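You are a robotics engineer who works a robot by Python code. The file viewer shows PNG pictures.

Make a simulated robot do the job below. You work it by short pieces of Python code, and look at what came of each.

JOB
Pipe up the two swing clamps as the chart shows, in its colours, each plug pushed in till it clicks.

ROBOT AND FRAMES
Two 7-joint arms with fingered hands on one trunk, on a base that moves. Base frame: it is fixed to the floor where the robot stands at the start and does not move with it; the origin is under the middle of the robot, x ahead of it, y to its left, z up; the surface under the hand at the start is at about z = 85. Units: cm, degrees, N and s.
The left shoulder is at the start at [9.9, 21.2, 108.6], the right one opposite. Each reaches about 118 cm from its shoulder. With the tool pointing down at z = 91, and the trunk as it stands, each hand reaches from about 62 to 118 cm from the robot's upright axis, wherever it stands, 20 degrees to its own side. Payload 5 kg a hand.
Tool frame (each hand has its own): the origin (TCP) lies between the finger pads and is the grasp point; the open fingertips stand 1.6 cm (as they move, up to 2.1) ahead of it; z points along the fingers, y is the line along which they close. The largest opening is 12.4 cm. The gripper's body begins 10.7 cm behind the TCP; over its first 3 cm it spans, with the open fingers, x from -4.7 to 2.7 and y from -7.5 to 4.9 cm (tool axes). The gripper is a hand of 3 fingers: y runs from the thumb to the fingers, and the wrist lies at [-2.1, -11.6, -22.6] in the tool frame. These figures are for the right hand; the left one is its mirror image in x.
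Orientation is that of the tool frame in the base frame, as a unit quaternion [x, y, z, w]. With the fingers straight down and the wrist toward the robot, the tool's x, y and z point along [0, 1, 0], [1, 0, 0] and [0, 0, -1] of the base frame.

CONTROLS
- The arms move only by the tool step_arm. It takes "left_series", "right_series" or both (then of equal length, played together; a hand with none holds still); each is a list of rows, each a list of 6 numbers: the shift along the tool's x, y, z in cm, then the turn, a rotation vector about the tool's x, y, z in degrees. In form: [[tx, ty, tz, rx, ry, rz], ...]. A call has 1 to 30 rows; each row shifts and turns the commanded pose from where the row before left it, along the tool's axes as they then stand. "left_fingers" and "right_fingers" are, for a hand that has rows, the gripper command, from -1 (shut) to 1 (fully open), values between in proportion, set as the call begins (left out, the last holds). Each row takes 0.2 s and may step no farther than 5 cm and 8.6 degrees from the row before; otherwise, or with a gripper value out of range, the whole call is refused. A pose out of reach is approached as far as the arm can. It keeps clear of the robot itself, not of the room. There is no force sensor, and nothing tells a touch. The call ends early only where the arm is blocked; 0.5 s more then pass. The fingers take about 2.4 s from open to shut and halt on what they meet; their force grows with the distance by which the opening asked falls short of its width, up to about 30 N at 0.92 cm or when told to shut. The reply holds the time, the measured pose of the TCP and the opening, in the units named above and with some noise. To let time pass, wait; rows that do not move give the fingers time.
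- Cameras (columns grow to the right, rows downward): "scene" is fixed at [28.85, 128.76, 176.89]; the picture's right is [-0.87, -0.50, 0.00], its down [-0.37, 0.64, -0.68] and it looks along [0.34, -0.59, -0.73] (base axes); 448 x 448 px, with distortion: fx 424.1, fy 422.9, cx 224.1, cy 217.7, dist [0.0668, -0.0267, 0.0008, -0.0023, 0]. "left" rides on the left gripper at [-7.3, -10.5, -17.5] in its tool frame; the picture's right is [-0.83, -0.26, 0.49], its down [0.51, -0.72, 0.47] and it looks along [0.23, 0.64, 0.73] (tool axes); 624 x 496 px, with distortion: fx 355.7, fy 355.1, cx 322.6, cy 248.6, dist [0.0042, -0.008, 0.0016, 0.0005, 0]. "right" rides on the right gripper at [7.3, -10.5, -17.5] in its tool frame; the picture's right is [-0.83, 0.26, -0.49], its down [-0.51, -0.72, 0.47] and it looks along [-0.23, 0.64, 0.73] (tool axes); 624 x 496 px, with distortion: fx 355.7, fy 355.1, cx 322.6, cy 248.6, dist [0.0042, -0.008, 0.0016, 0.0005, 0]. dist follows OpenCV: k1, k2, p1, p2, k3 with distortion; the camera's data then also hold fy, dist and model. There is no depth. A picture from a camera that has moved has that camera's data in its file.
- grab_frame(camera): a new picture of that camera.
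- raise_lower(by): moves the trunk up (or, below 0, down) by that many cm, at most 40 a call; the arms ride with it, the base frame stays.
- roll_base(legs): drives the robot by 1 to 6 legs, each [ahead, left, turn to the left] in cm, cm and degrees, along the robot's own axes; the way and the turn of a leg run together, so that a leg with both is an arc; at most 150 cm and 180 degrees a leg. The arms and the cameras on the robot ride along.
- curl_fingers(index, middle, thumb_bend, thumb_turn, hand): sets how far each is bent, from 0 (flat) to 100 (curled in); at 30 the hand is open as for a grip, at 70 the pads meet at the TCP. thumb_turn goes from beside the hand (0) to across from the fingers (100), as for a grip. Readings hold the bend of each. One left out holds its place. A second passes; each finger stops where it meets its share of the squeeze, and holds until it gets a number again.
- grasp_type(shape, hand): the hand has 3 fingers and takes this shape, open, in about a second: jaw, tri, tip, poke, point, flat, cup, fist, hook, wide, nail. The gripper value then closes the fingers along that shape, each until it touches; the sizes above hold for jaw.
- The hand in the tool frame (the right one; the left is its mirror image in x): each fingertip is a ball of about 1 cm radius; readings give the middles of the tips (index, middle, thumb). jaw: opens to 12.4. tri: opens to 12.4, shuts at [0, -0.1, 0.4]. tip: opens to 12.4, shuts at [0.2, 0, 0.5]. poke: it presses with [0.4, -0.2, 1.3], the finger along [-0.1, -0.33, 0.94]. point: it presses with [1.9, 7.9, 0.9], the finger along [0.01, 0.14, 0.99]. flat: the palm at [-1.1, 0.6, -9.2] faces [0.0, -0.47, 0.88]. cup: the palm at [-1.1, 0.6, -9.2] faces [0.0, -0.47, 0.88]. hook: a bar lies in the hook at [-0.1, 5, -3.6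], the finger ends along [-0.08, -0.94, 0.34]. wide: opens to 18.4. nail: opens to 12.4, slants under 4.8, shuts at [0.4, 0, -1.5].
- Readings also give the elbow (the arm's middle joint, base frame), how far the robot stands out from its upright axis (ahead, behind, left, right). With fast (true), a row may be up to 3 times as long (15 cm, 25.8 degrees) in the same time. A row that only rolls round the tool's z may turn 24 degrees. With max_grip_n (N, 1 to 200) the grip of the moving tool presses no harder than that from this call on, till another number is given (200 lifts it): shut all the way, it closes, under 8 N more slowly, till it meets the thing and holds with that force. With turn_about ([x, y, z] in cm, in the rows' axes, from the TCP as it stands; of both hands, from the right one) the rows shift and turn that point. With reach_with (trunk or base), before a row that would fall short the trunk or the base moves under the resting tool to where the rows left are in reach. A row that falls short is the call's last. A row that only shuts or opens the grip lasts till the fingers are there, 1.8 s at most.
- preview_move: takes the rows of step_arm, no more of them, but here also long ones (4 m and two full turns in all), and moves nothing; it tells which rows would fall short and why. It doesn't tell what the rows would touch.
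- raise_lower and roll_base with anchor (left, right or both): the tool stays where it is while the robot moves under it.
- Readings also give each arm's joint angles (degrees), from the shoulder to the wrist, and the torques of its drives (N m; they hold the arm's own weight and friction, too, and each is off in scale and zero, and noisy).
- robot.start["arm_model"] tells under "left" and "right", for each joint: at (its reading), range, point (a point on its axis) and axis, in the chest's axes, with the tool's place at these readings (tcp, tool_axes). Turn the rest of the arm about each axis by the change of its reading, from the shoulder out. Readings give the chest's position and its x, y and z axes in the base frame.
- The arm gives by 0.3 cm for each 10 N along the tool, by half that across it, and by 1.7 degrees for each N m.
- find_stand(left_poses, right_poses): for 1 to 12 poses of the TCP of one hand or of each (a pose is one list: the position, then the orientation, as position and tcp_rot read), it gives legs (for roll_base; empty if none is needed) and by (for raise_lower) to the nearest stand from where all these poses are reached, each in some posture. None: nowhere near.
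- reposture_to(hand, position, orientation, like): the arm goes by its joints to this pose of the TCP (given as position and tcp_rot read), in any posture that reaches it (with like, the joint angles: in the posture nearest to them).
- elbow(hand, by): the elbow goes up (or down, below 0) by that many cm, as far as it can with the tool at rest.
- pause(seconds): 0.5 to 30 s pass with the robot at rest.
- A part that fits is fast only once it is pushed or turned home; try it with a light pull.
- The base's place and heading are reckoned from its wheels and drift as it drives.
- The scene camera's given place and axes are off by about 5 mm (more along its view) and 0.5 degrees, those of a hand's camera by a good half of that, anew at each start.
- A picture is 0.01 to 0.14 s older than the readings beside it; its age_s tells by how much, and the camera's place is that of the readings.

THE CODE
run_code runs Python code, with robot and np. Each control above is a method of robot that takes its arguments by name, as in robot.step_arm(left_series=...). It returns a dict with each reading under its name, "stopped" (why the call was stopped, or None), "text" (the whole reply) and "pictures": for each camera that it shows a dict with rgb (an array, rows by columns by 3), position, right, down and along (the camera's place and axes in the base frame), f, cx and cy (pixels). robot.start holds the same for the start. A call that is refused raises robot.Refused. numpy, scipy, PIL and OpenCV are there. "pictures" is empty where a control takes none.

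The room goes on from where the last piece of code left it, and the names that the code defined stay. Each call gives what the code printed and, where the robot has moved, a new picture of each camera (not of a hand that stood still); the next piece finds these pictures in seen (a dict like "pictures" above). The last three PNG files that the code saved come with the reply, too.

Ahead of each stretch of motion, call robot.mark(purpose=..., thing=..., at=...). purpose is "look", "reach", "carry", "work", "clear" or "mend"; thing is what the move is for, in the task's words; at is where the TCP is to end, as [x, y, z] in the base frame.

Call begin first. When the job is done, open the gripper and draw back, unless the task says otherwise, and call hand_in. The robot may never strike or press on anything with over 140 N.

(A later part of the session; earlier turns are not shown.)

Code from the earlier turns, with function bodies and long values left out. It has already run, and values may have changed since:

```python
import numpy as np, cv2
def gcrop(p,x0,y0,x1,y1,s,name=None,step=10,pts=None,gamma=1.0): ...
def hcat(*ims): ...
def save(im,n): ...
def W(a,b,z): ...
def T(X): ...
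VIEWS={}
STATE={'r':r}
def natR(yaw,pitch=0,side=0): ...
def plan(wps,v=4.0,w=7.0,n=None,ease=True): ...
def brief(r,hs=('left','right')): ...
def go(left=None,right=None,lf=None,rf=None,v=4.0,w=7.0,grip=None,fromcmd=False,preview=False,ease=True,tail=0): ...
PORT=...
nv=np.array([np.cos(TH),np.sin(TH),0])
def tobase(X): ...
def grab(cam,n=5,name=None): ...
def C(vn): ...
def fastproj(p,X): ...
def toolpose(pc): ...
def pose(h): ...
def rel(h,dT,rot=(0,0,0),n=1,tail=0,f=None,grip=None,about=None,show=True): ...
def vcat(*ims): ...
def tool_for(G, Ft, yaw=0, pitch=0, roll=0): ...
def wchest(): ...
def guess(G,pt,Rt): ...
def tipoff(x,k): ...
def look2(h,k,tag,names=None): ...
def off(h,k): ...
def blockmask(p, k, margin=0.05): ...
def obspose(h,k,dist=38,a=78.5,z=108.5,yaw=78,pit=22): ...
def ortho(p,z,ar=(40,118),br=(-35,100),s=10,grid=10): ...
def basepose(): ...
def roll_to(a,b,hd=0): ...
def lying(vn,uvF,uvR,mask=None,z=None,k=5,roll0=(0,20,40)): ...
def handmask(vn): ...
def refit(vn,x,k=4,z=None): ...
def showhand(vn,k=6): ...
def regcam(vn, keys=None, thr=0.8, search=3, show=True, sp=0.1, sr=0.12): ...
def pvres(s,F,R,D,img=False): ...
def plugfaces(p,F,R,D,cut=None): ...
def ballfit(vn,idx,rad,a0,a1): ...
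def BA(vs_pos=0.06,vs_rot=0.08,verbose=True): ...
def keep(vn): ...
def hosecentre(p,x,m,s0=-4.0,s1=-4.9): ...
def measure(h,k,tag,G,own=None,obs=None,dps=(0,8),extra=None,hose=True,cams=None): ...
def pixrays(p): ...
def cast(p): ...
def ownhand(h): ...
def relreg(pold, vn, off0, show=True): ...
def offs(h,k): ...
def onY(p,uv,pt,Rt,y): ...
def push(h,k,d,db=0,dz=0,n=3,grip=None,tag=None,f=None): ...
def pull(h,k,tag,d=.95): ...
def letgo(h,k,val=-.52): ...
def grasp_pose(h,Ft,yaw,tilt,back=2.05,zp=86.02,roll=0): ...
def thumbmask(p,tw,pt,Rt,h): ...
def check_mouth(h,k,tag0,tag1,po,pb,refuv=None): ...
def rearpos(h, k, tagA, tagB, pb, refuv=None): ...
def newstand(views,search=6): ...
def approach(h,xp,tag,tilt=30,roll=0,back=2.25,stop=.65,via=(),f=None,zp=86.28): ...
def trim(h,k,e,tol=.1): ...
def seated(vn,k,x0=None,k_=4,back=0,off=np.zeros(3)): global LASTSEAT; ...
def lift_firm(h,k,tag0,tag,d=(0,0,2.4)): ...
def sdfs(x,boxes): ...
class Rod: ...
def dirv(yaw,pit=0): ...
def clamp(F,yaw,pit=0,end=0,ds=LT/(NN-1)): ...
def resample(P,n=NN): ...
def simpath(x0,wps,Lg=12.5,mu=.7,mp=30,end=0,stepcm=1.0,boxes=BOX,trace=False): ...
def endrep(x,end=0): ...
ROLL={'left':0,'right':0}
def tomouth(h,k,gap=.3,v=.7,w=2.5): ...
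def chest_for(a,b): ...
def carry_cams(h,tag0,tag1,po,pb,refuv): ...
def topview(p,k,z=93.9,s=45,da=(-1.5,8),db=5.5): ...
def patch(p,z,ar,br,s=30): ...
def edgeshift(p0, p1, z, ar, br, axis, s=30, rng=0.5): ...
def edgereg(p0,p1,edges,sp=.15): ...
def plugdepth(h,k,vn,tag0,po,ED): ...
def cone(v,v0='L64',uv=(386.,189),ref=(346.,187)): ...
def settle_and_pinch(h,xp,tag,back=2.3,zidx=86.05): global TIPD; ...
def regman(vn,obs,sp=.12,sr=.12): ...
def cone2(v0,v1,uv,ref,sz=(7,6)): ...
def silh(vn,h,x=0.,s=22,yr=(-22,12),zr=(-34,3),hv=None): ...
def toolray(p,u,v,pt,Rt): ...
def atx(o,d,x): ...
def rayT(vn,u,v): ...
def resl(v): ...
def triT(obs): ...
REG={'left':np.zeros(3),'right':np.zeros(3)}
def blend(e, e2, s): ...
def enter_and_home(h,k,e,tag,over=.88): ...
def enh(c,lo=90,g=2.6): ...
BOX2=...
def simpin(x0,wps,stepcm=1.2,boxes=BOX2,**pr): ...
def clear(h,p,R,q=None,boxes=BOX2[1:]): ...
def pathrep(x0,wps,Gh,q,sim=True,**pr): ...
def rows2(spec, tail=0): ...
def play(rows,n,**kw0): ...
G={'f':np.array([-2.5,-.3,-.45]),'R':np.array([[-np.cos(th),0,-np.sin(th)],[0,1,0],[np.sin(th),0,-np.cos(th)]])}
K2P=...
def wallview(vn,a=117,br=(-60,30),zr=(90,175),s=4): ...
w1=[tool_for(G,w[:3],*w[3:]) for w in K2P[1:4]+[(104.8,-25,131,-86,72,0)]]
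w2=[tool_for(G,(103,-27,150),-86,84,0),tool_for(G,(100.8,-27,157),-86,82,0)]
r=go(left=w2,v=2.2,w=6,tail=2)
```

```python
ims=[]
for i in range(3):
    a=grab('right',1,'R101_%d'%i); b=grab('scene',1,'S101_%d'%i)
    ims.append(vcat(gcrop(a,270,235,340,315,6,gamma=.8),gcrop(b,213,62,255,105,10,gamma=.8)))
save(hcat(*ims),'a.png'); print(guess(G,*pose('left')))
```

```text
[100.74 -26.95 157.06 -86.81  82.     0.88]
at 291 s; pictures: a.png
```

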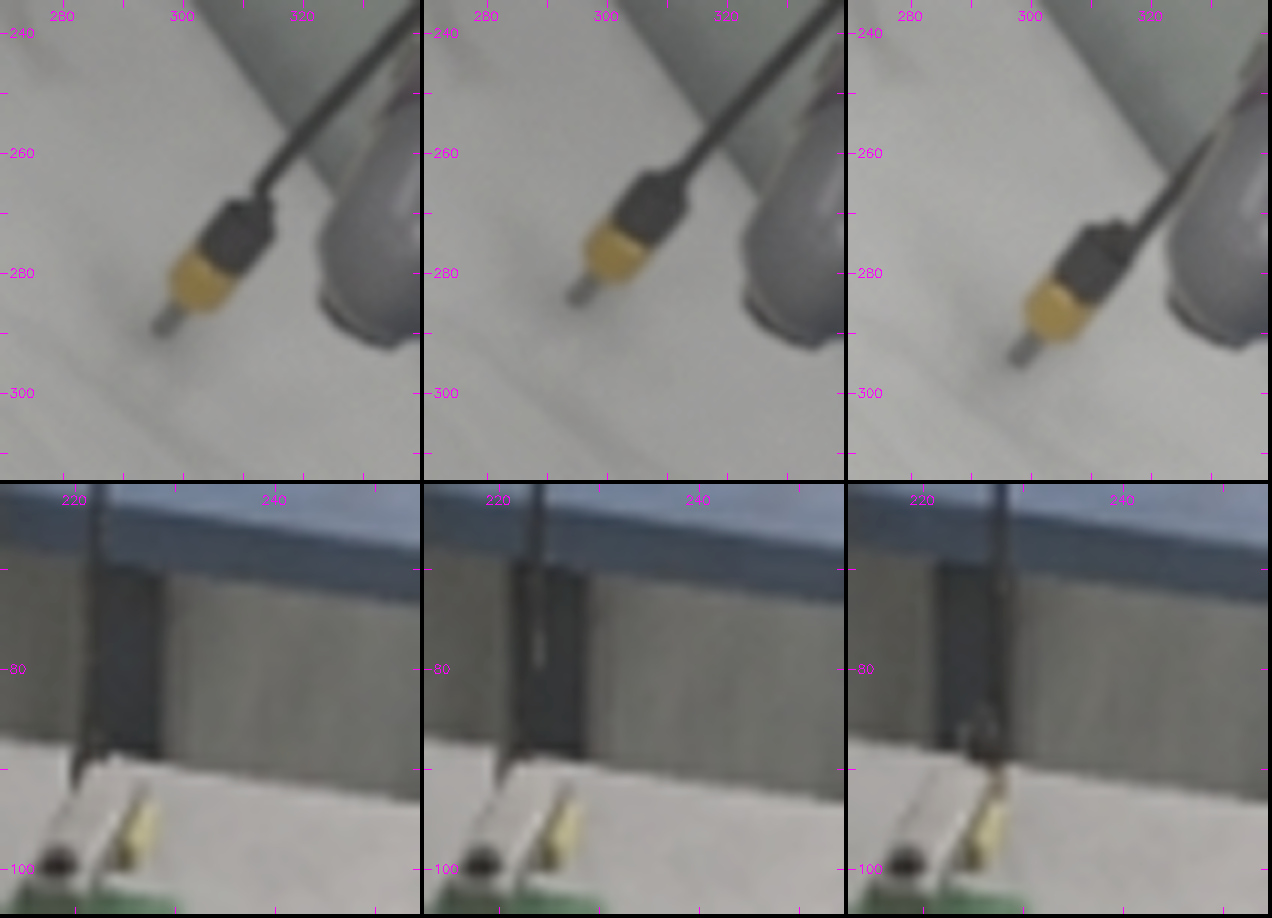

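```python
w3=[tool_for(G,(88,-21,157.3),-88,82,0),tool_for(G,(73,-15,156.5),-91,81,0),tool_for(G,(67,-12.5,153),-92,79,0)]
rr=go(left=w3,v=2.3,w=6,preview=True)
if 'every row is in reach' in rr['text']:
    r=go(left=w3,v=2.3,w=6,tail=1); brief(r,['left'])
    grab('left',4,'L102'); grab('right',2,'R102'); grab('scene',2,'S102')
    save(ortho(C('S102'),85.7,ar=(45,105),br=(-35,40),s=10),'a.png'); save(showhand('L102'),'b.png')
```

```text
19 rows every row is in reach
left fingertips at the last pose, as now bent (base frame): [[69.1, 3.7, 151.1], [66.6, 9.0, 149.3], [66.3, 3.4, 150.8]]
left 20 rows; off [-0.11 -0.01 -0.09] [ 0.13 -0.16 -0.04]
t 297.9 stopped None base [12.86, -10.86, 12.8]
  left T [ 66.72 -14.28 150.43] w 0.53 tips [[-0.59, 1.13, -1.43], [1.21, -0.34, -7.2], [-0.45, -1.69, -1.58]] q [66.2, 38.4, -22.2, 130.5, 66.1, -52.9, 106.3] elb [ 46.  36. 115.]
at 299 s; pictures: scene, left, a.png, b.png
```

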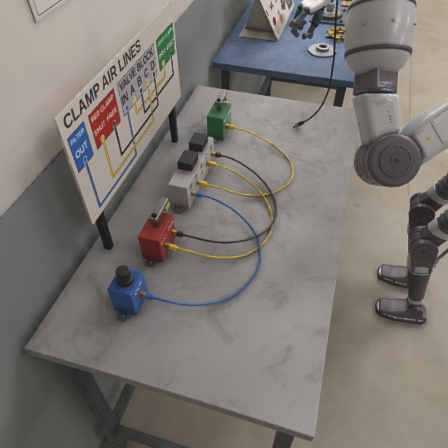

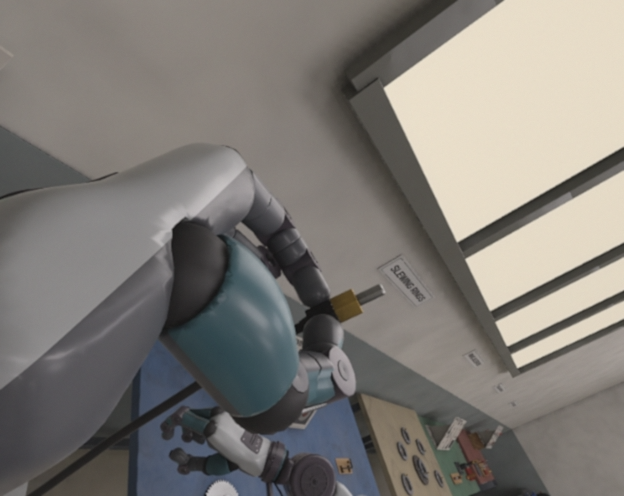

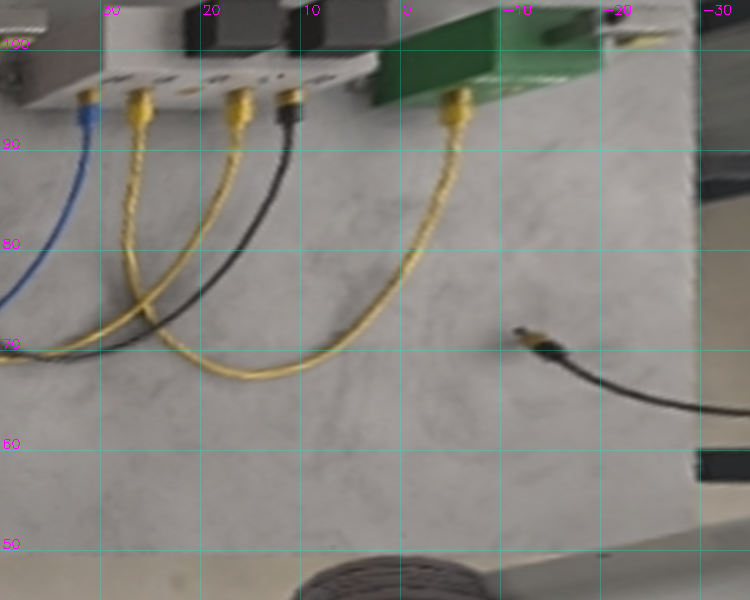

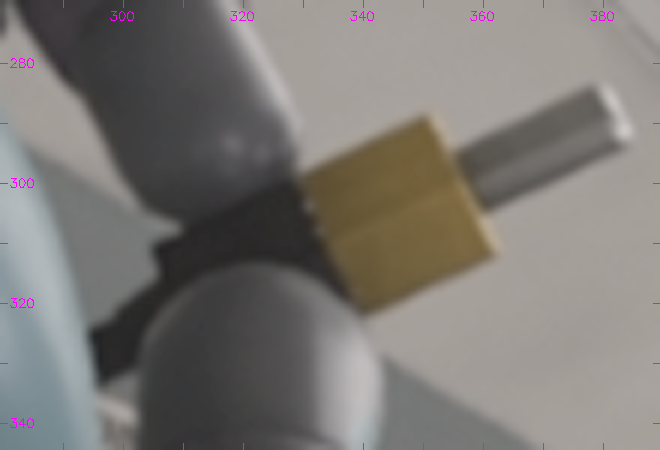

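```python
xs,L=resample([[67,-12.8,154.5],[66.8,-12,148],[66,-11.3,130],[64.5,-11.3,110],[64.5,-11.3,97],[67.5,-11.4,89],[72,-11.5,85.4]]); print(L)
X=T(PORT['B'])-np.array([-.2,.3,.05]); ROLL['left']=-1.5; REG['left']=W(-.2,.3,.05)
K2Q=[(67,-12.5,153,-92,79,0),(66,-4,145,-92,76,0),(67,6,131,-85,68,0),(72,17,114,-60,48,0),(80,24,100,-22,24,0),(86,24.8,92.7,-3,7,-1),(X[0]-4.5,X[1],X[2],0,0,-1.5)]
tr=pathrep(xs,K2Q,G,np.array(STATE['r']['left_joint angles'],float),Lg=14,mu=.125,mp=60)
for pr in (dict(Lg=14,mu=.09,mp=50),dict(Lg=14,mu=.17,mp=110),dict(Lg=13,mu=.3,mp=25)):
    t=simpath(xs,[w[:5] for w in K2Q]+[(94.4,25.1,89.45,0,0)],boxes=BOX2,stepcm=1.2,**pr); print(pr,[tuple(np.round(x[-1]).astype(int).tolist()) for x in t[:-1]],endrep(t[-1]))
wl=[tool_for(G,w[:3],*w[3:]) for w in K2Q[1:]]; wr=[(W(84,-22,101),natR(66,22)),obspose('right','B',dist=41,a=79,yaw=76)]
rows,n=rows2({'left':(wl,3.2,6,0),'right':(wr,3.5,6,14)},tail=3); print(n,len(plan([pose('left')]+wl,3.2,6)))
rr=robot.preview_move(left_series=rows['left'][:30],right_series=rows['right'][:30]); print(rr['text'])
```

```text
72.11512017562657
(67, -12.5, 153, -92, 79, 0) [ 65.  36. -20. 130.  66. -56. 105.] err 0.0 mg 14 clear 38.5 (box 7, ball 6) M [-61. -16.] tip (77.0,-14.2,85.3) yaw -20 mina 65.9 hose clr 18.3
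(66, -4, 145, -92, 76, 0) [ 49.  49. -11. 132.  80. -47.  90.] err 0.0 mg 12 clear 35.4 (box 7, ball 6) M [-51. -30.] tip (77.1,-14.4,85.4) yaw -47 mina 63.9 hose clr 18.3
(67, 6, 131, -85, 68, 0) [ 22.  53.   5. 130.  85. -44.  69.] err 0.0 mg 14 clear 33.9 (box 7, ball 6) M [-31. -24.] tip (76.6,-15.3,85.9) yaw -66 mina 65.0 hose clr 19.1
(72, 17, 114, -60, 48, 0) [  8.  49.  10. 129.  49. -51.  78.] err 0.0 mg 15 clear 24.1 (box 4, ball 5) M [-34.  21.] tip (76.7,-16.1,85.9) yaw -67 mina 65.0 hose clr 19.3
(80, 24, 100, -22, 24, 0) [ 28.  48. -20. 120.   9. -86. 111.] err 0.0 mg 24 clear 14.6 (box 1, ball 5) M [-119.  -60.] tip (78.2,-16.5,85.9) yaw -42 mina 58.3 hose clr 14.4
(86, 24.8, 92.7, -3, 7, -1) [  41.   32.  -25.   99.   -0. -107.  107.] err 0.0 mg 8 clear 9.1 (box 1, ball 5) M [-125.  -16.] tip (78.3,-16.4,85.9) yaw -36 mina 58.2 hose clr 6.7
(np.float64(90.12266130976933), np.float64(24.80579666008035), np.float64(89.40761751435781), 0, 0, -1.5) [  45.   20.  -17.   85.  -12. -106.   96.] err 0.0 mg 9 clear 5.1 (box 1, ball 5) M [-125.  -23.] tip (78.3,-16.4,85.9) yaw -34 mina 59.7 hose clr 2.6
{'Lg': 14, 'mu': 0.09, 'mp': 50} [(77, -14, 85), (77, -15, 85), (78, -17, 86), (78, -20, 86), (79, -21, 86), (80, -21, 86), (79, -22, 86)] tip (78.4,-22.7,85.9) yaw -51 mina 65.2
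{'Lg': 14, 'mu': 0.17, 'mp': 110} [(77, -13, 85), (77, -13, 85), (76, -14, 86), (76, -14, 86), (77, -14, 86), (77, -14, 86), (78, -14, 86)] tip (77.4,-13.7,85.8) yaw -34 mina 60.7
{'Lg': 13, 'mu': 0.3, 'mp': 25} [(77, -14, 85), (77, -14, 85), (76, -15, 86), (76, -15, 86), (77, -15, 86), (78, -15, 86), (78, -15, 86)] tip (78.0,-14.5,85.9) yaw -35 mina 61.0
35 33
every row is in reach
left fingertips at the last pose, as now bent (base frame): [[76.9, 44.3, 91.8], [74.0, 42.4, 96.9], [77.3, 41.5, 92.0]]
right fingertips at the last pose, as now bent (base frame): [[87.9, 19.7, 98.3], [89.5, 15.7, 101.3], [88.0, 15.5, 96.8]]
at 300 s; pictures: scene
```

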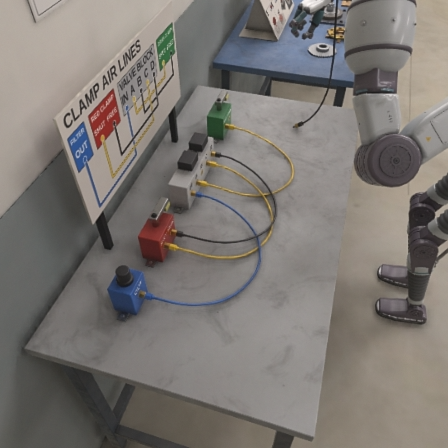

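```python
robot.mark(purpose='carry',thing='black plug to port B',at=tobase(wl[-1][0]))
r=play(rows,n); brief(r); print(T(pose('left')[0]-wl[-1][0]))
im=look2('left','B','103'); save(im,'a.png'); grab('scene',5,'S103'); save(ortho(C('S103'),85.7,ar=(45,105),br=(-35,40),s=10),'b.png')
po=regcam('L103',['B'],thr=.6,search=6); pb=regcam('R103',['B'],thr=.6,search=5)
```

```text
t 309.5 stopped None base [12.86, -10.86, 12.8]
  left T [87.81 23.45 88.34] w 0.41 tips [[-0.59, 1.06, -1.44], [1.21, -0.34, -7.2], [-0.17, -1.71, -1.49]] q [46.5, 24.0, -22.7, 84.9, -5.2, -107.1, 101.2] elb [ 40.  25. 100.]
  right T [90.   -3.3  96.42] w 2.45 tips [[0.32, 2.2, -1.39], [-1.22, -0.43, -5.7], [0.24, -2.23, -1.56]] q [84.2, 24.3, -85.6, 71.2, 121.3, -34.7, -56.8] elb [ 55. -52. 121.]
[-0.14 -0.2  -0.16]
L103 ports [('B', np.float64(0.83))] shift [3.69 4.33] left 0.10 [-0.11  0.26  0.06  0.06  0.03  0.02]
R103 ports [('B', np.float64(0.82))] shift [1.24 1.82] left 0.26 [-0.12  0.03  0.04  0.06  0.03  0.13]
at 309 s; pictures: scene, right, left, a.png, b.png
```

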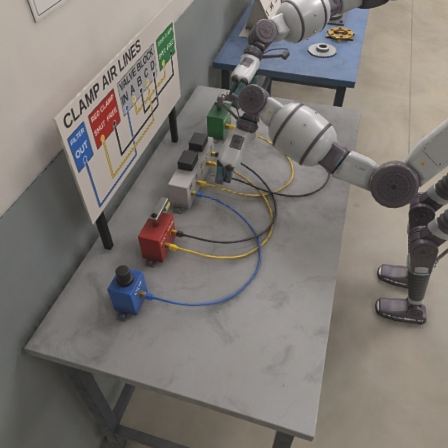

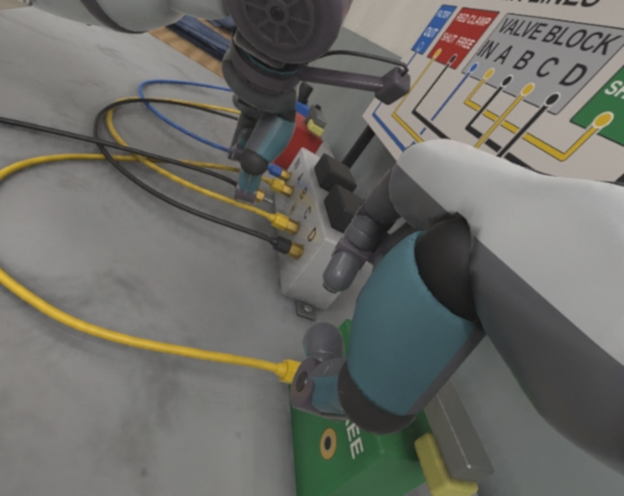

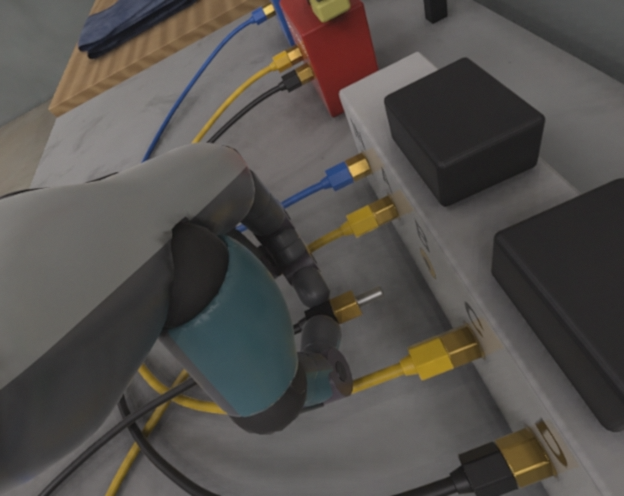

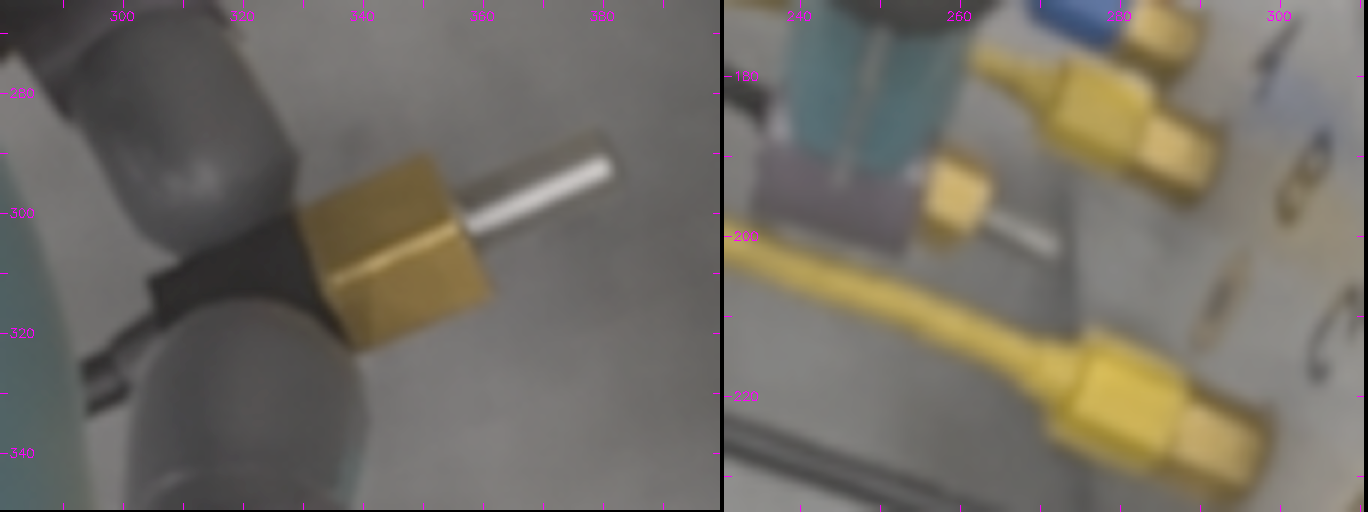

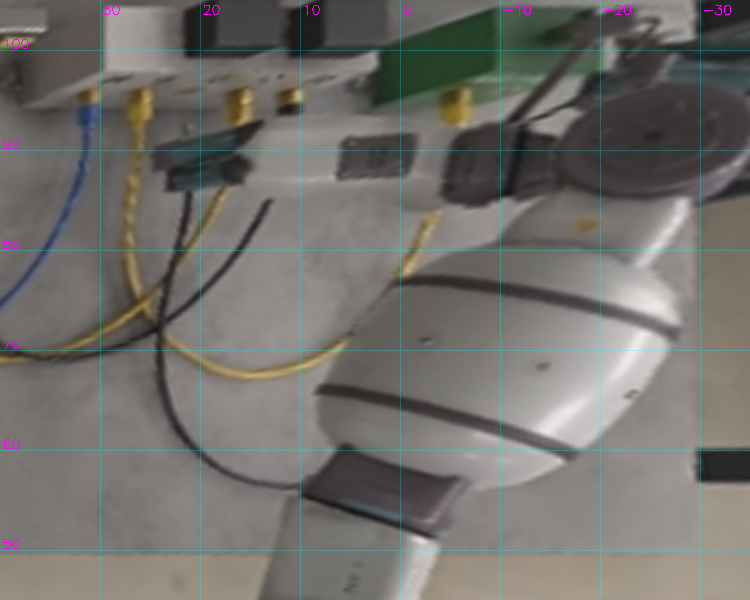

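```python
u=fastproj(pb,PORT['B']); a1=enh(gcrop(pb,u[0]-12,u[1]-12,u[0]+12,u[1]+12,20,step=2,pts=u),90,2.6)
u=fastproj(po,PORT['B']); a2=enh(gcrop(po,u[0]-20,u[1]-20,u[0]+20,u[1]+20,12,step=5,pts=u),70,2.6); save(hcat(a1,a2,topview(po,'B',da=(-1.5,8),db=9,s=35)),'a.png')
G,x,im=measure('left','B','103',G,cams=(po,pb)); save(im,'b.png'); print(G,REG,offs('left','B'))
```

```text
[89.97 24.95 89.09  1.19 -1.26  1.83] obs rms 4.0 du -0.12 hose -0.08 TIP OFF [-2.94 -0.12 -0.4 ] tips [-2.09  1.36  0.78 -2.57 -1.4   0.8 ]
   [89.97 24.94 89.11  1.1  -1.14  1.82] obs rms 3.5 du -0.20 hose 0.00 TIP OFF [-2.94 -0.14 -0.38] tips [-2.09  1.37  0.76 -2.57 -1.39  0.79]
{'f': array([-2.5 , -0.26, -0.24]), 'R': array([[-0.98,  0.01, -0.2 ],
       [ 0.02,  1.  , -0.05],
       [ 0.2 , -0.06, -0.98]])} {'left': array([-0.13,  0.27,  0.08]), 'right': array([0., 0., 0.])} [-2.94 -0.14 -0.38]
at 309 s; pictures: a.png, b.png
```

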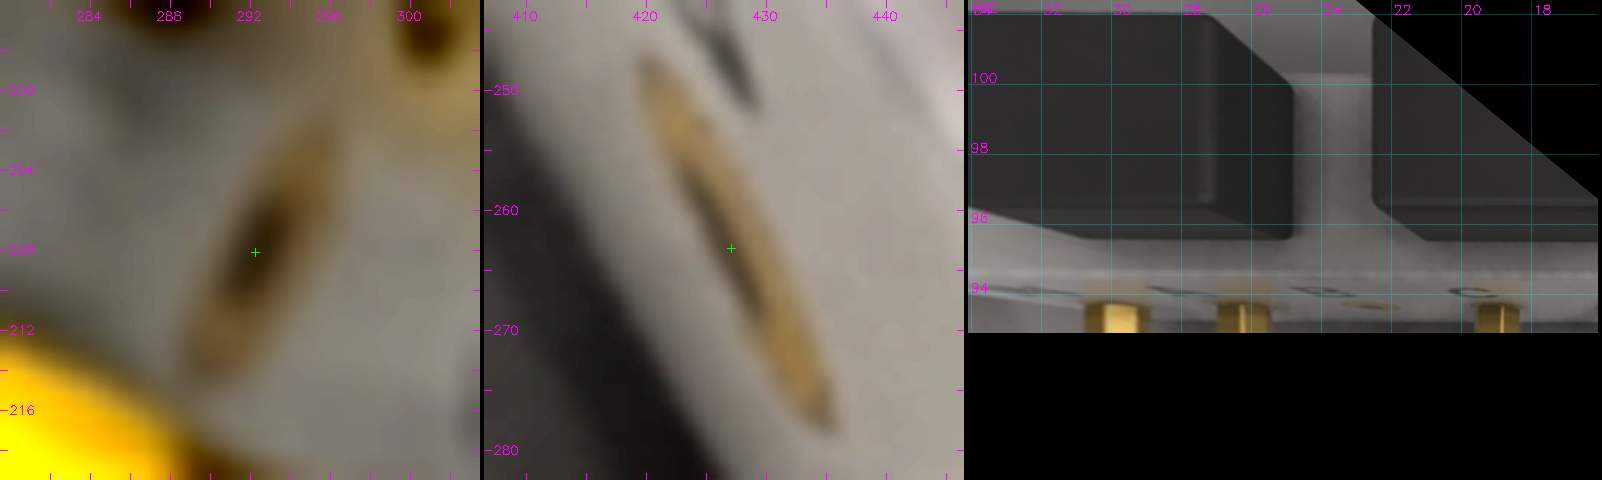

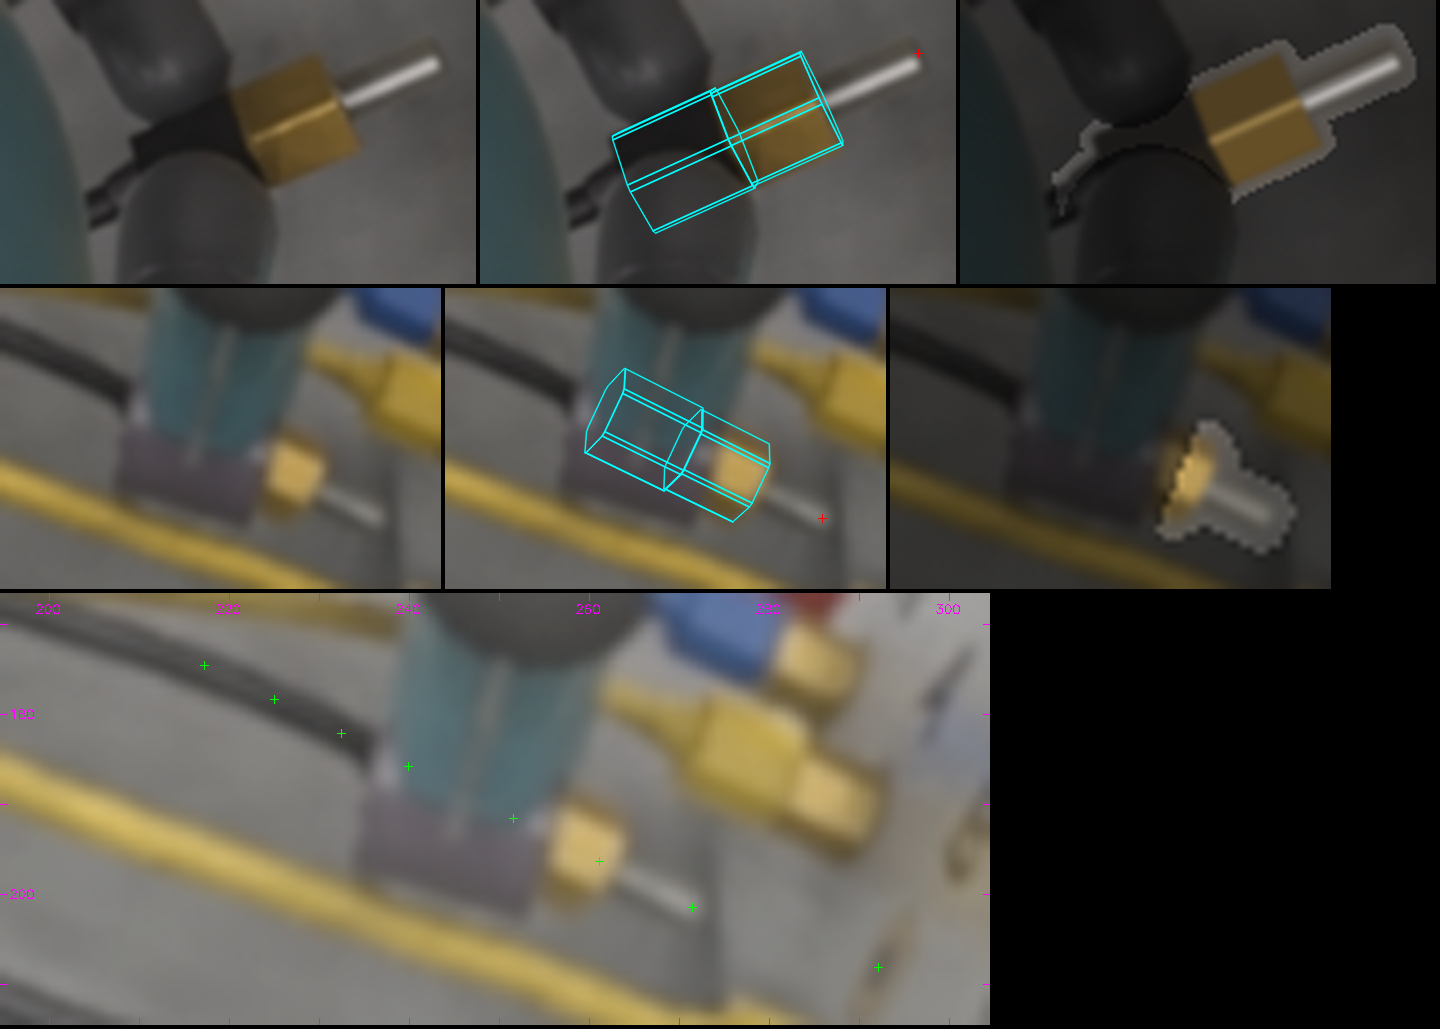

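```python
ROLL['left']=-.7
EDB=[(93.9,(96,99.3),(23.9,25.7),'b'),(93.9,(94.85,96.4),(25.5,29.5),'a'),(96.2,(96.5,99.3),(20.1,21.9),'b'),(89.45,(93.2,94.0),(18.6,22.0),'b'),(89.45,(93.2,94.0),(28.2,31.6),'b')]
r=tomouth('left','B',v=.8,gap=.4); im0=look2('left','B','104')
e,im=check_mouth('left','B','103','104',po,pb,refuv=(303,193)); print(e); save(im,'a.png')
pn,pbs=carry_cams('left','103','104',po,pb,(303,193)); pn2=edgereg(po,pn,EDB,sp=.15); e2=tipoff(guess(G,*toolpose(pn2)),'B'); print('by edges',e2,'blend',blend(e,e2,1))
mm=np.ones((496,624),bool); mm[:,289:]=False; Rk=dict(REG)
G2,x,im=measure('left','B','104',G,cams=(pn2,pbs),extra=(blockmask(pn2,'B',.1),mm))
def axisview(k,pbs,pn2):
    P3=np.array([PORT[k],PORT[k]-.75*nv,PORT[k]-1.4*nv])
    u=fastproj(pbs,PORT[k]); a1=enh(gcrop(pbs,u[0]-16,u[1]-12,u[0]+8,u[1]+12,20,step=2,pts=fastproj(pbs,P3)),70,2.2)
    u=fastproj(pn2,PORT[k]); a2=enh(gcrop(pn2,u[0]-30,u[1]-20,u[0]+10,u[1]+20,12,step=5,pts=fastproj(pn2,P3)),70,2.); return hcat(a1,a2)
save(axisview('B',pbs,pn2),'b.png')
```

```text
left 9 rows; off [ 0.09 -0.12 -0.05] [-0.49  0.07  0.04]
predicted tip off [-0.3  -0.11 -0.06] [49.1, 23.6, -23.8, 80.9, -5.0, -104.2, 100.9] [36.73, 9.67, 6.85, 14.2, -1.52, 0.41, 0.27]
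read pose: tip off [-0.31 -0.11 -0.06] angles [ 0.07 -0.21] | side view px [-0.43  0.03] ref [ 0.15 -0.35] -> extra dz -0.03 (or db -0.06)
[-0.31 -0.11 -0.09]
edge shifts [-0.2  -0.01 -0.2  -0.19 -0.23] camera change [-0.    0.16  0.07] left [ 0.01  0.    0.   -0.01 -0.01]
by edges [-0.31  0.05  0.01] blend [-0.31  0.14 -0.16]
   [92.55 25.25 89.31  0.23 -0.84  2.14] obs rms 4.7 du 0.33 hose -0.03 TIP OFF [-0.35  0.15 -0.17] tips [-2.06  1.29  0.91 -2.54 -1.47  0.92]
   [92.55 25.23 89.32  0.17 -0.77  1.68] obs rms 3.6 du 0.24 hose 0.01 TIP OFF [-0.35  0.13 -0.16] tips [-2.06  1.3   0.89 -2.54 -1.46  0.91]
at 311 s; pictures: scene, left, a.png, b.png
```

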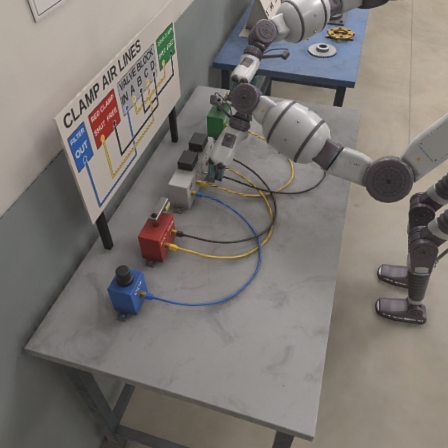

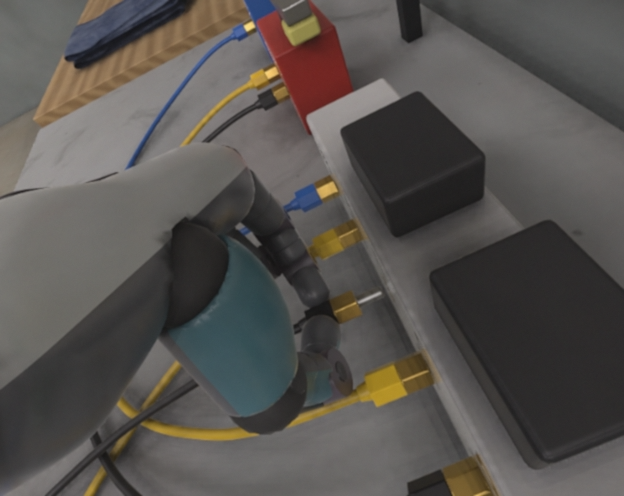

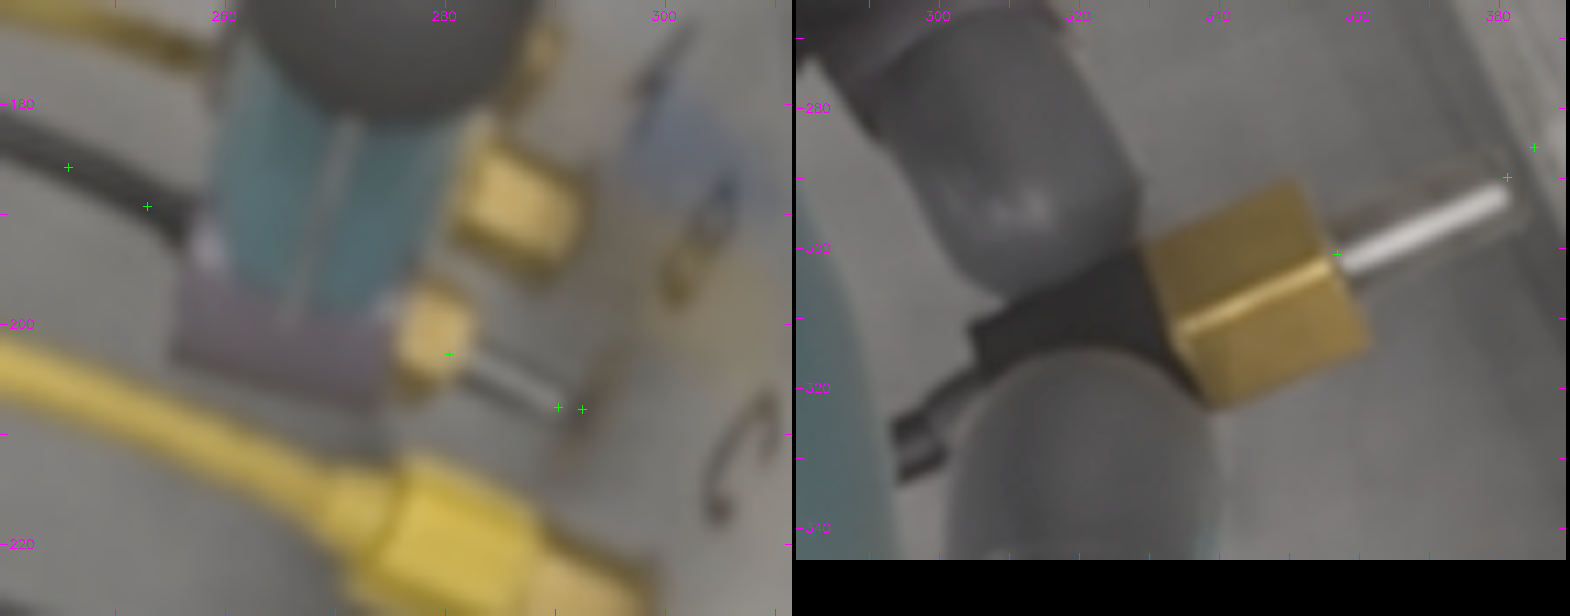

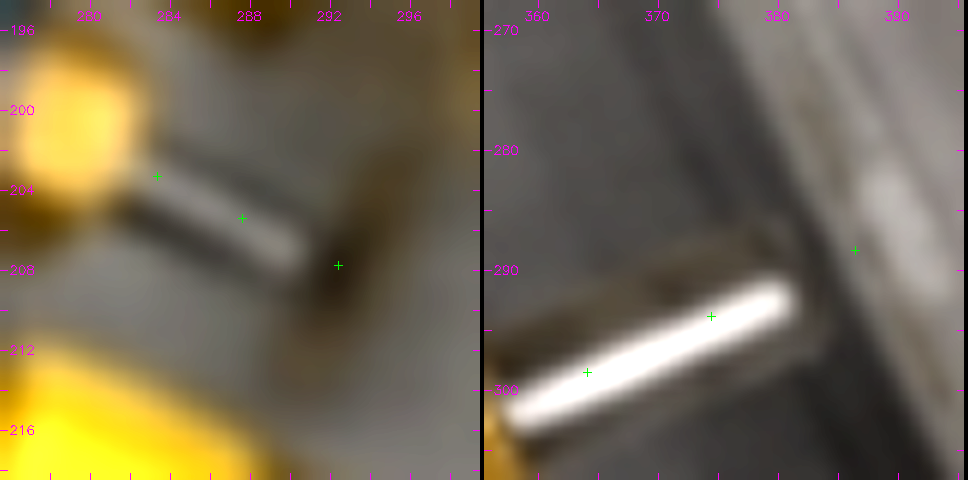

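```python
def seq(h,ds,tail=1,**kw):
    p,R=pose(h); r=robot.step_arm(**{h+'_series':[[float(v) for v in R.T@W(*d)]+[0,0,0] for d in ds]+[[0.]*6]*tail},**kw); STATE['r']=r; print('t',r['time_s'],r['stopped'],'moved',T(pose(h)[0]-p),r[h+'_joint torques']); return r
r=seq('left',[(.05,-.09,.1),(.2,0,0),(.3,0,0),(.28,0,0)]); im0=look2('left','B','105'); EOFF=np.array([0,.12,.05]); x,im=plugdepth('left','B','L105','103',po,EDB); save(vcat(im0,im),'a.png')
```

```text
t 312.8 None moved [0.81 0.05 0.3 ] [39.94, 8.34, 7.1, 14.59, -1.46, 1.11, 0.36]
edge shifts [0.13 0.3  0.07 0.03 0.14] camera change [-0.28  0.02 -0.19] left [ 0.01  0.01 -0.01 -0.    0.  ]
   L105 F - port [-1.34  0.06  0.06] angles [-0.18 -1.41  0.21] rms 5.4 tips [-2.07  1.38  0.76 -2.53 -1.38  0.77] tq [39.94, 8.34, 7.1, 14.59, -1.46, 1.11, 0.36]
at 313 s; pictures: scene, left, a.png
```

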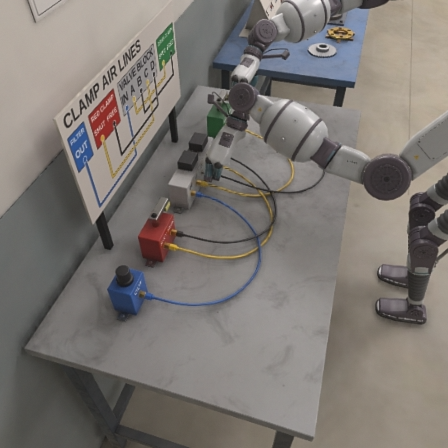

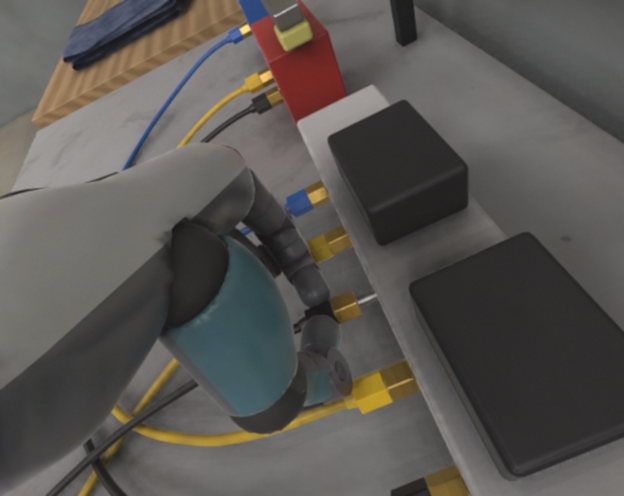

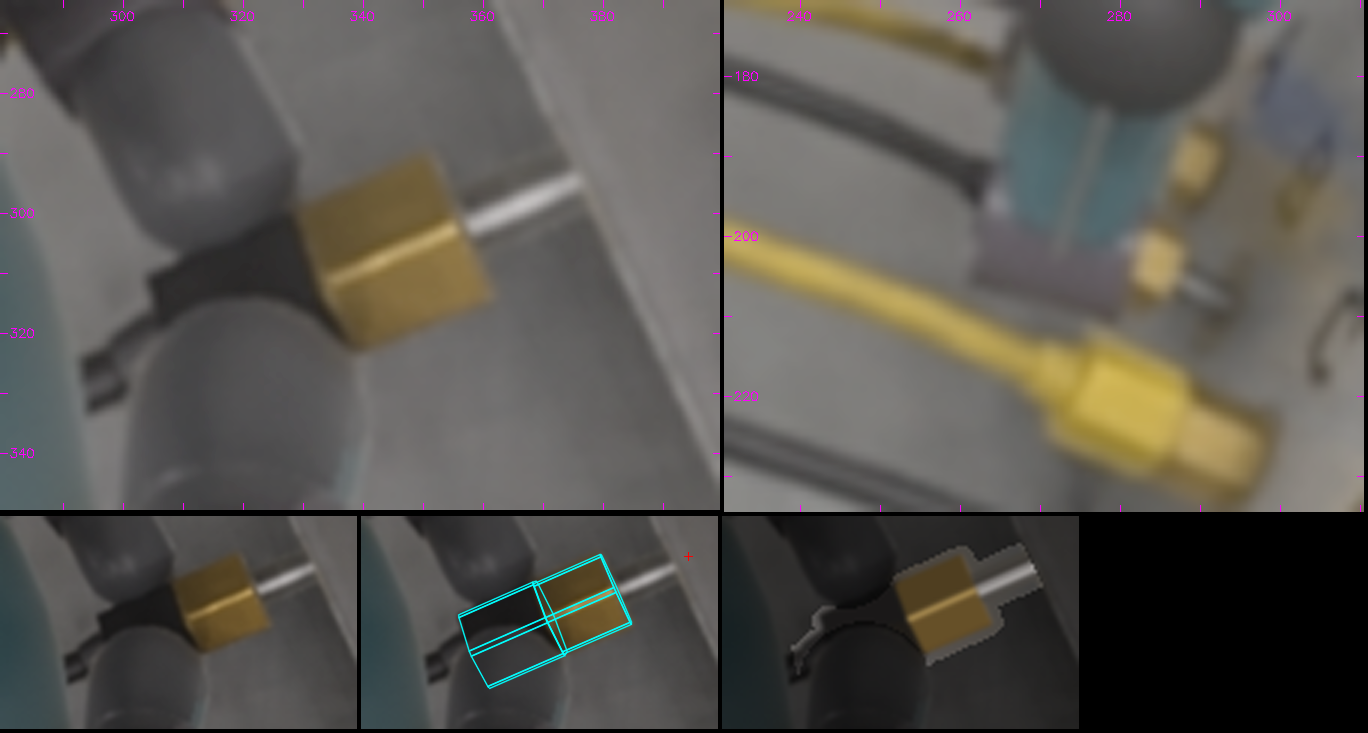

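```python
EDB[1]=(89.45,(92.3,93.8),(19.9,20.7),'a')
x,im=plugdepth('left','B','L105','103',po,EDB)
r=rel('left',(1.98,0,0),n=8,tail=2,f=-1,grip=200); im0=look2('left','B','106'); x,im=plugdepth('left','B','L106','103',po,EDB); save(vcat(im0,im),'a.png')
```

```text
edge shifts [ 0.13 -0.02  0.07  0.03  0.14] camera change [ 0.    0.02 -0.18] left [ 0.01 -0.   -0.01 -0.01  0.  ]
   L105 F - port [-1.06  0.06  0.04] angles [-0.08 -1.61 -0.37] rms 5.4 tips [-2.07  1.38  0.78 -2.53 -1.38  0.78] tq [39.94, 8.34, 7.1, 14.59, -1.46, 1.11, 0.36]
t 315.0 None moved [ 1.41 -0.1  -0.13] turn [-0.25 -0.13  0.29] now [92.48 24.94 88.75] w 0.11 tips [-0.53, 1.2, -1.17] [-0.03, -1.61, -1.59]
edge shifts [-0.04 -0.07 -0.06 -0.11 -0.06] camera change [ 0.06  0.12 -0.1 ] left [ 0.02 -0.    0.01 -0.02 -0.01]
   L106 F - port [0.15 0.16 0.01] angles [-0.94 -0.51  1.05] rms 4.5 tips [-1.83  1.4   0.52 -2.39 -1.4   0.89] tq [46.57, 6.54, 7.4, 15.8, -2.25, 4.84, 0.72]
at 315 s; pictures: scene, left, a.png
```

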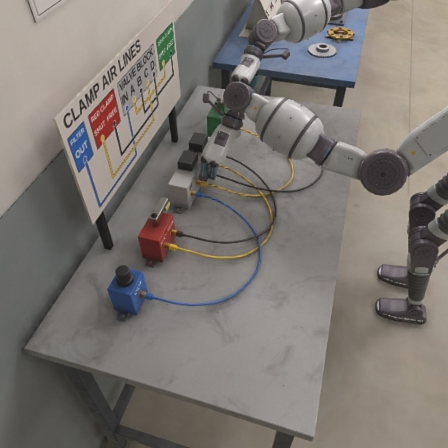

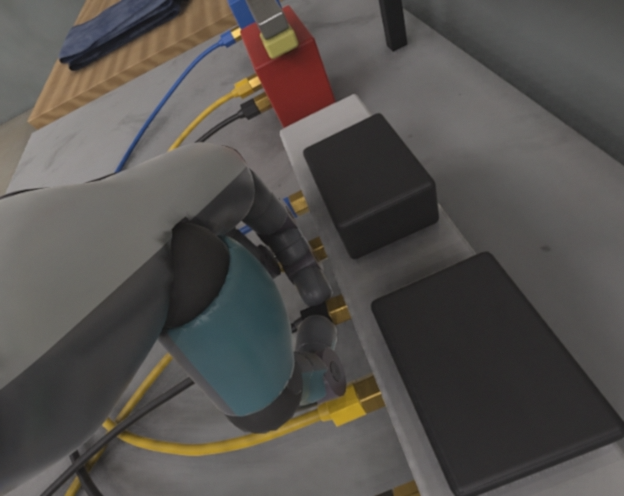

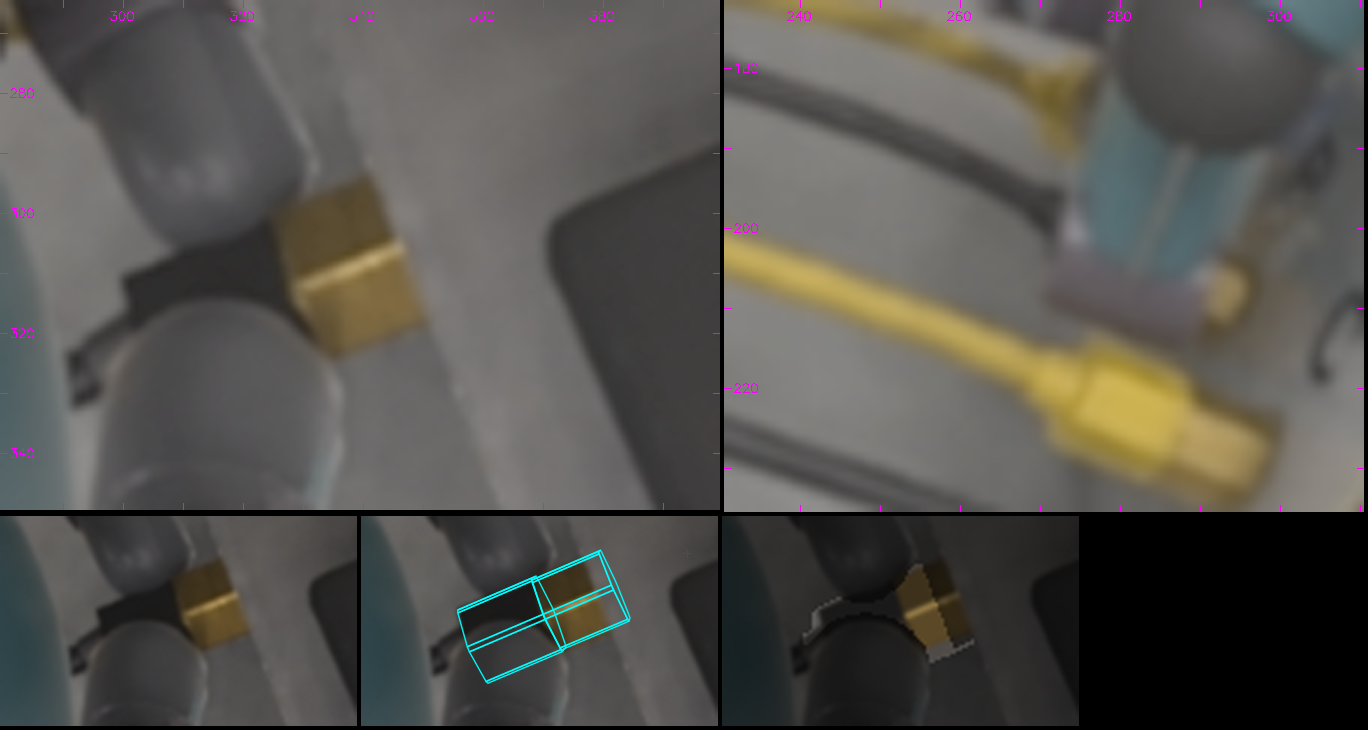

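```python
robot.mark(purpose='work',thing='light pull: the black plug in port B',at=tobase(pose('left')[0]-.3*nv))
r=rel('left',(-1.03,0,0),n=4,tail=2); im1=look2('left','B','107'); x,im=plugdepth('left','B','L107','103',po,EDB); save(vcat(im1,im),'a.png')
print(cone2('R106','R107',(293,208),(281,222),(4,5)))
save(hcat(VIEWS['R107']['rgb'],VIEWS['L107']['rgb']),'b.png')
```

```text
t 316.3 None moved [-0.17  0.15 -0.02] turn [ 0.04  0.13 -0.28] now [92.31 25.09 88.74] w 0.08 tips [-0.68, 1.08, -1.24] [-0.17, -1.58, -1.48]
edge shifts [ 0.1  -0.09  0.08  0.03  0.1 ] camera change [ 0.07 -0.01 -0.11] left [ 0.01 -0.    0.01 -0.01 -0.01]
   L107 F - port [0.13 0.15 0.02] angles [-1.   -0.27  1.05] rms 4.0 tips [-1.83  1.31  0.6  -2.37 -1.35  0.79] tq [35.48, 8.47, 5.22, 13.08, -1.01, -1.48, -0.12]
[0.15 0.25]
at 316 s; pictures: scene, a.png, b.png
```

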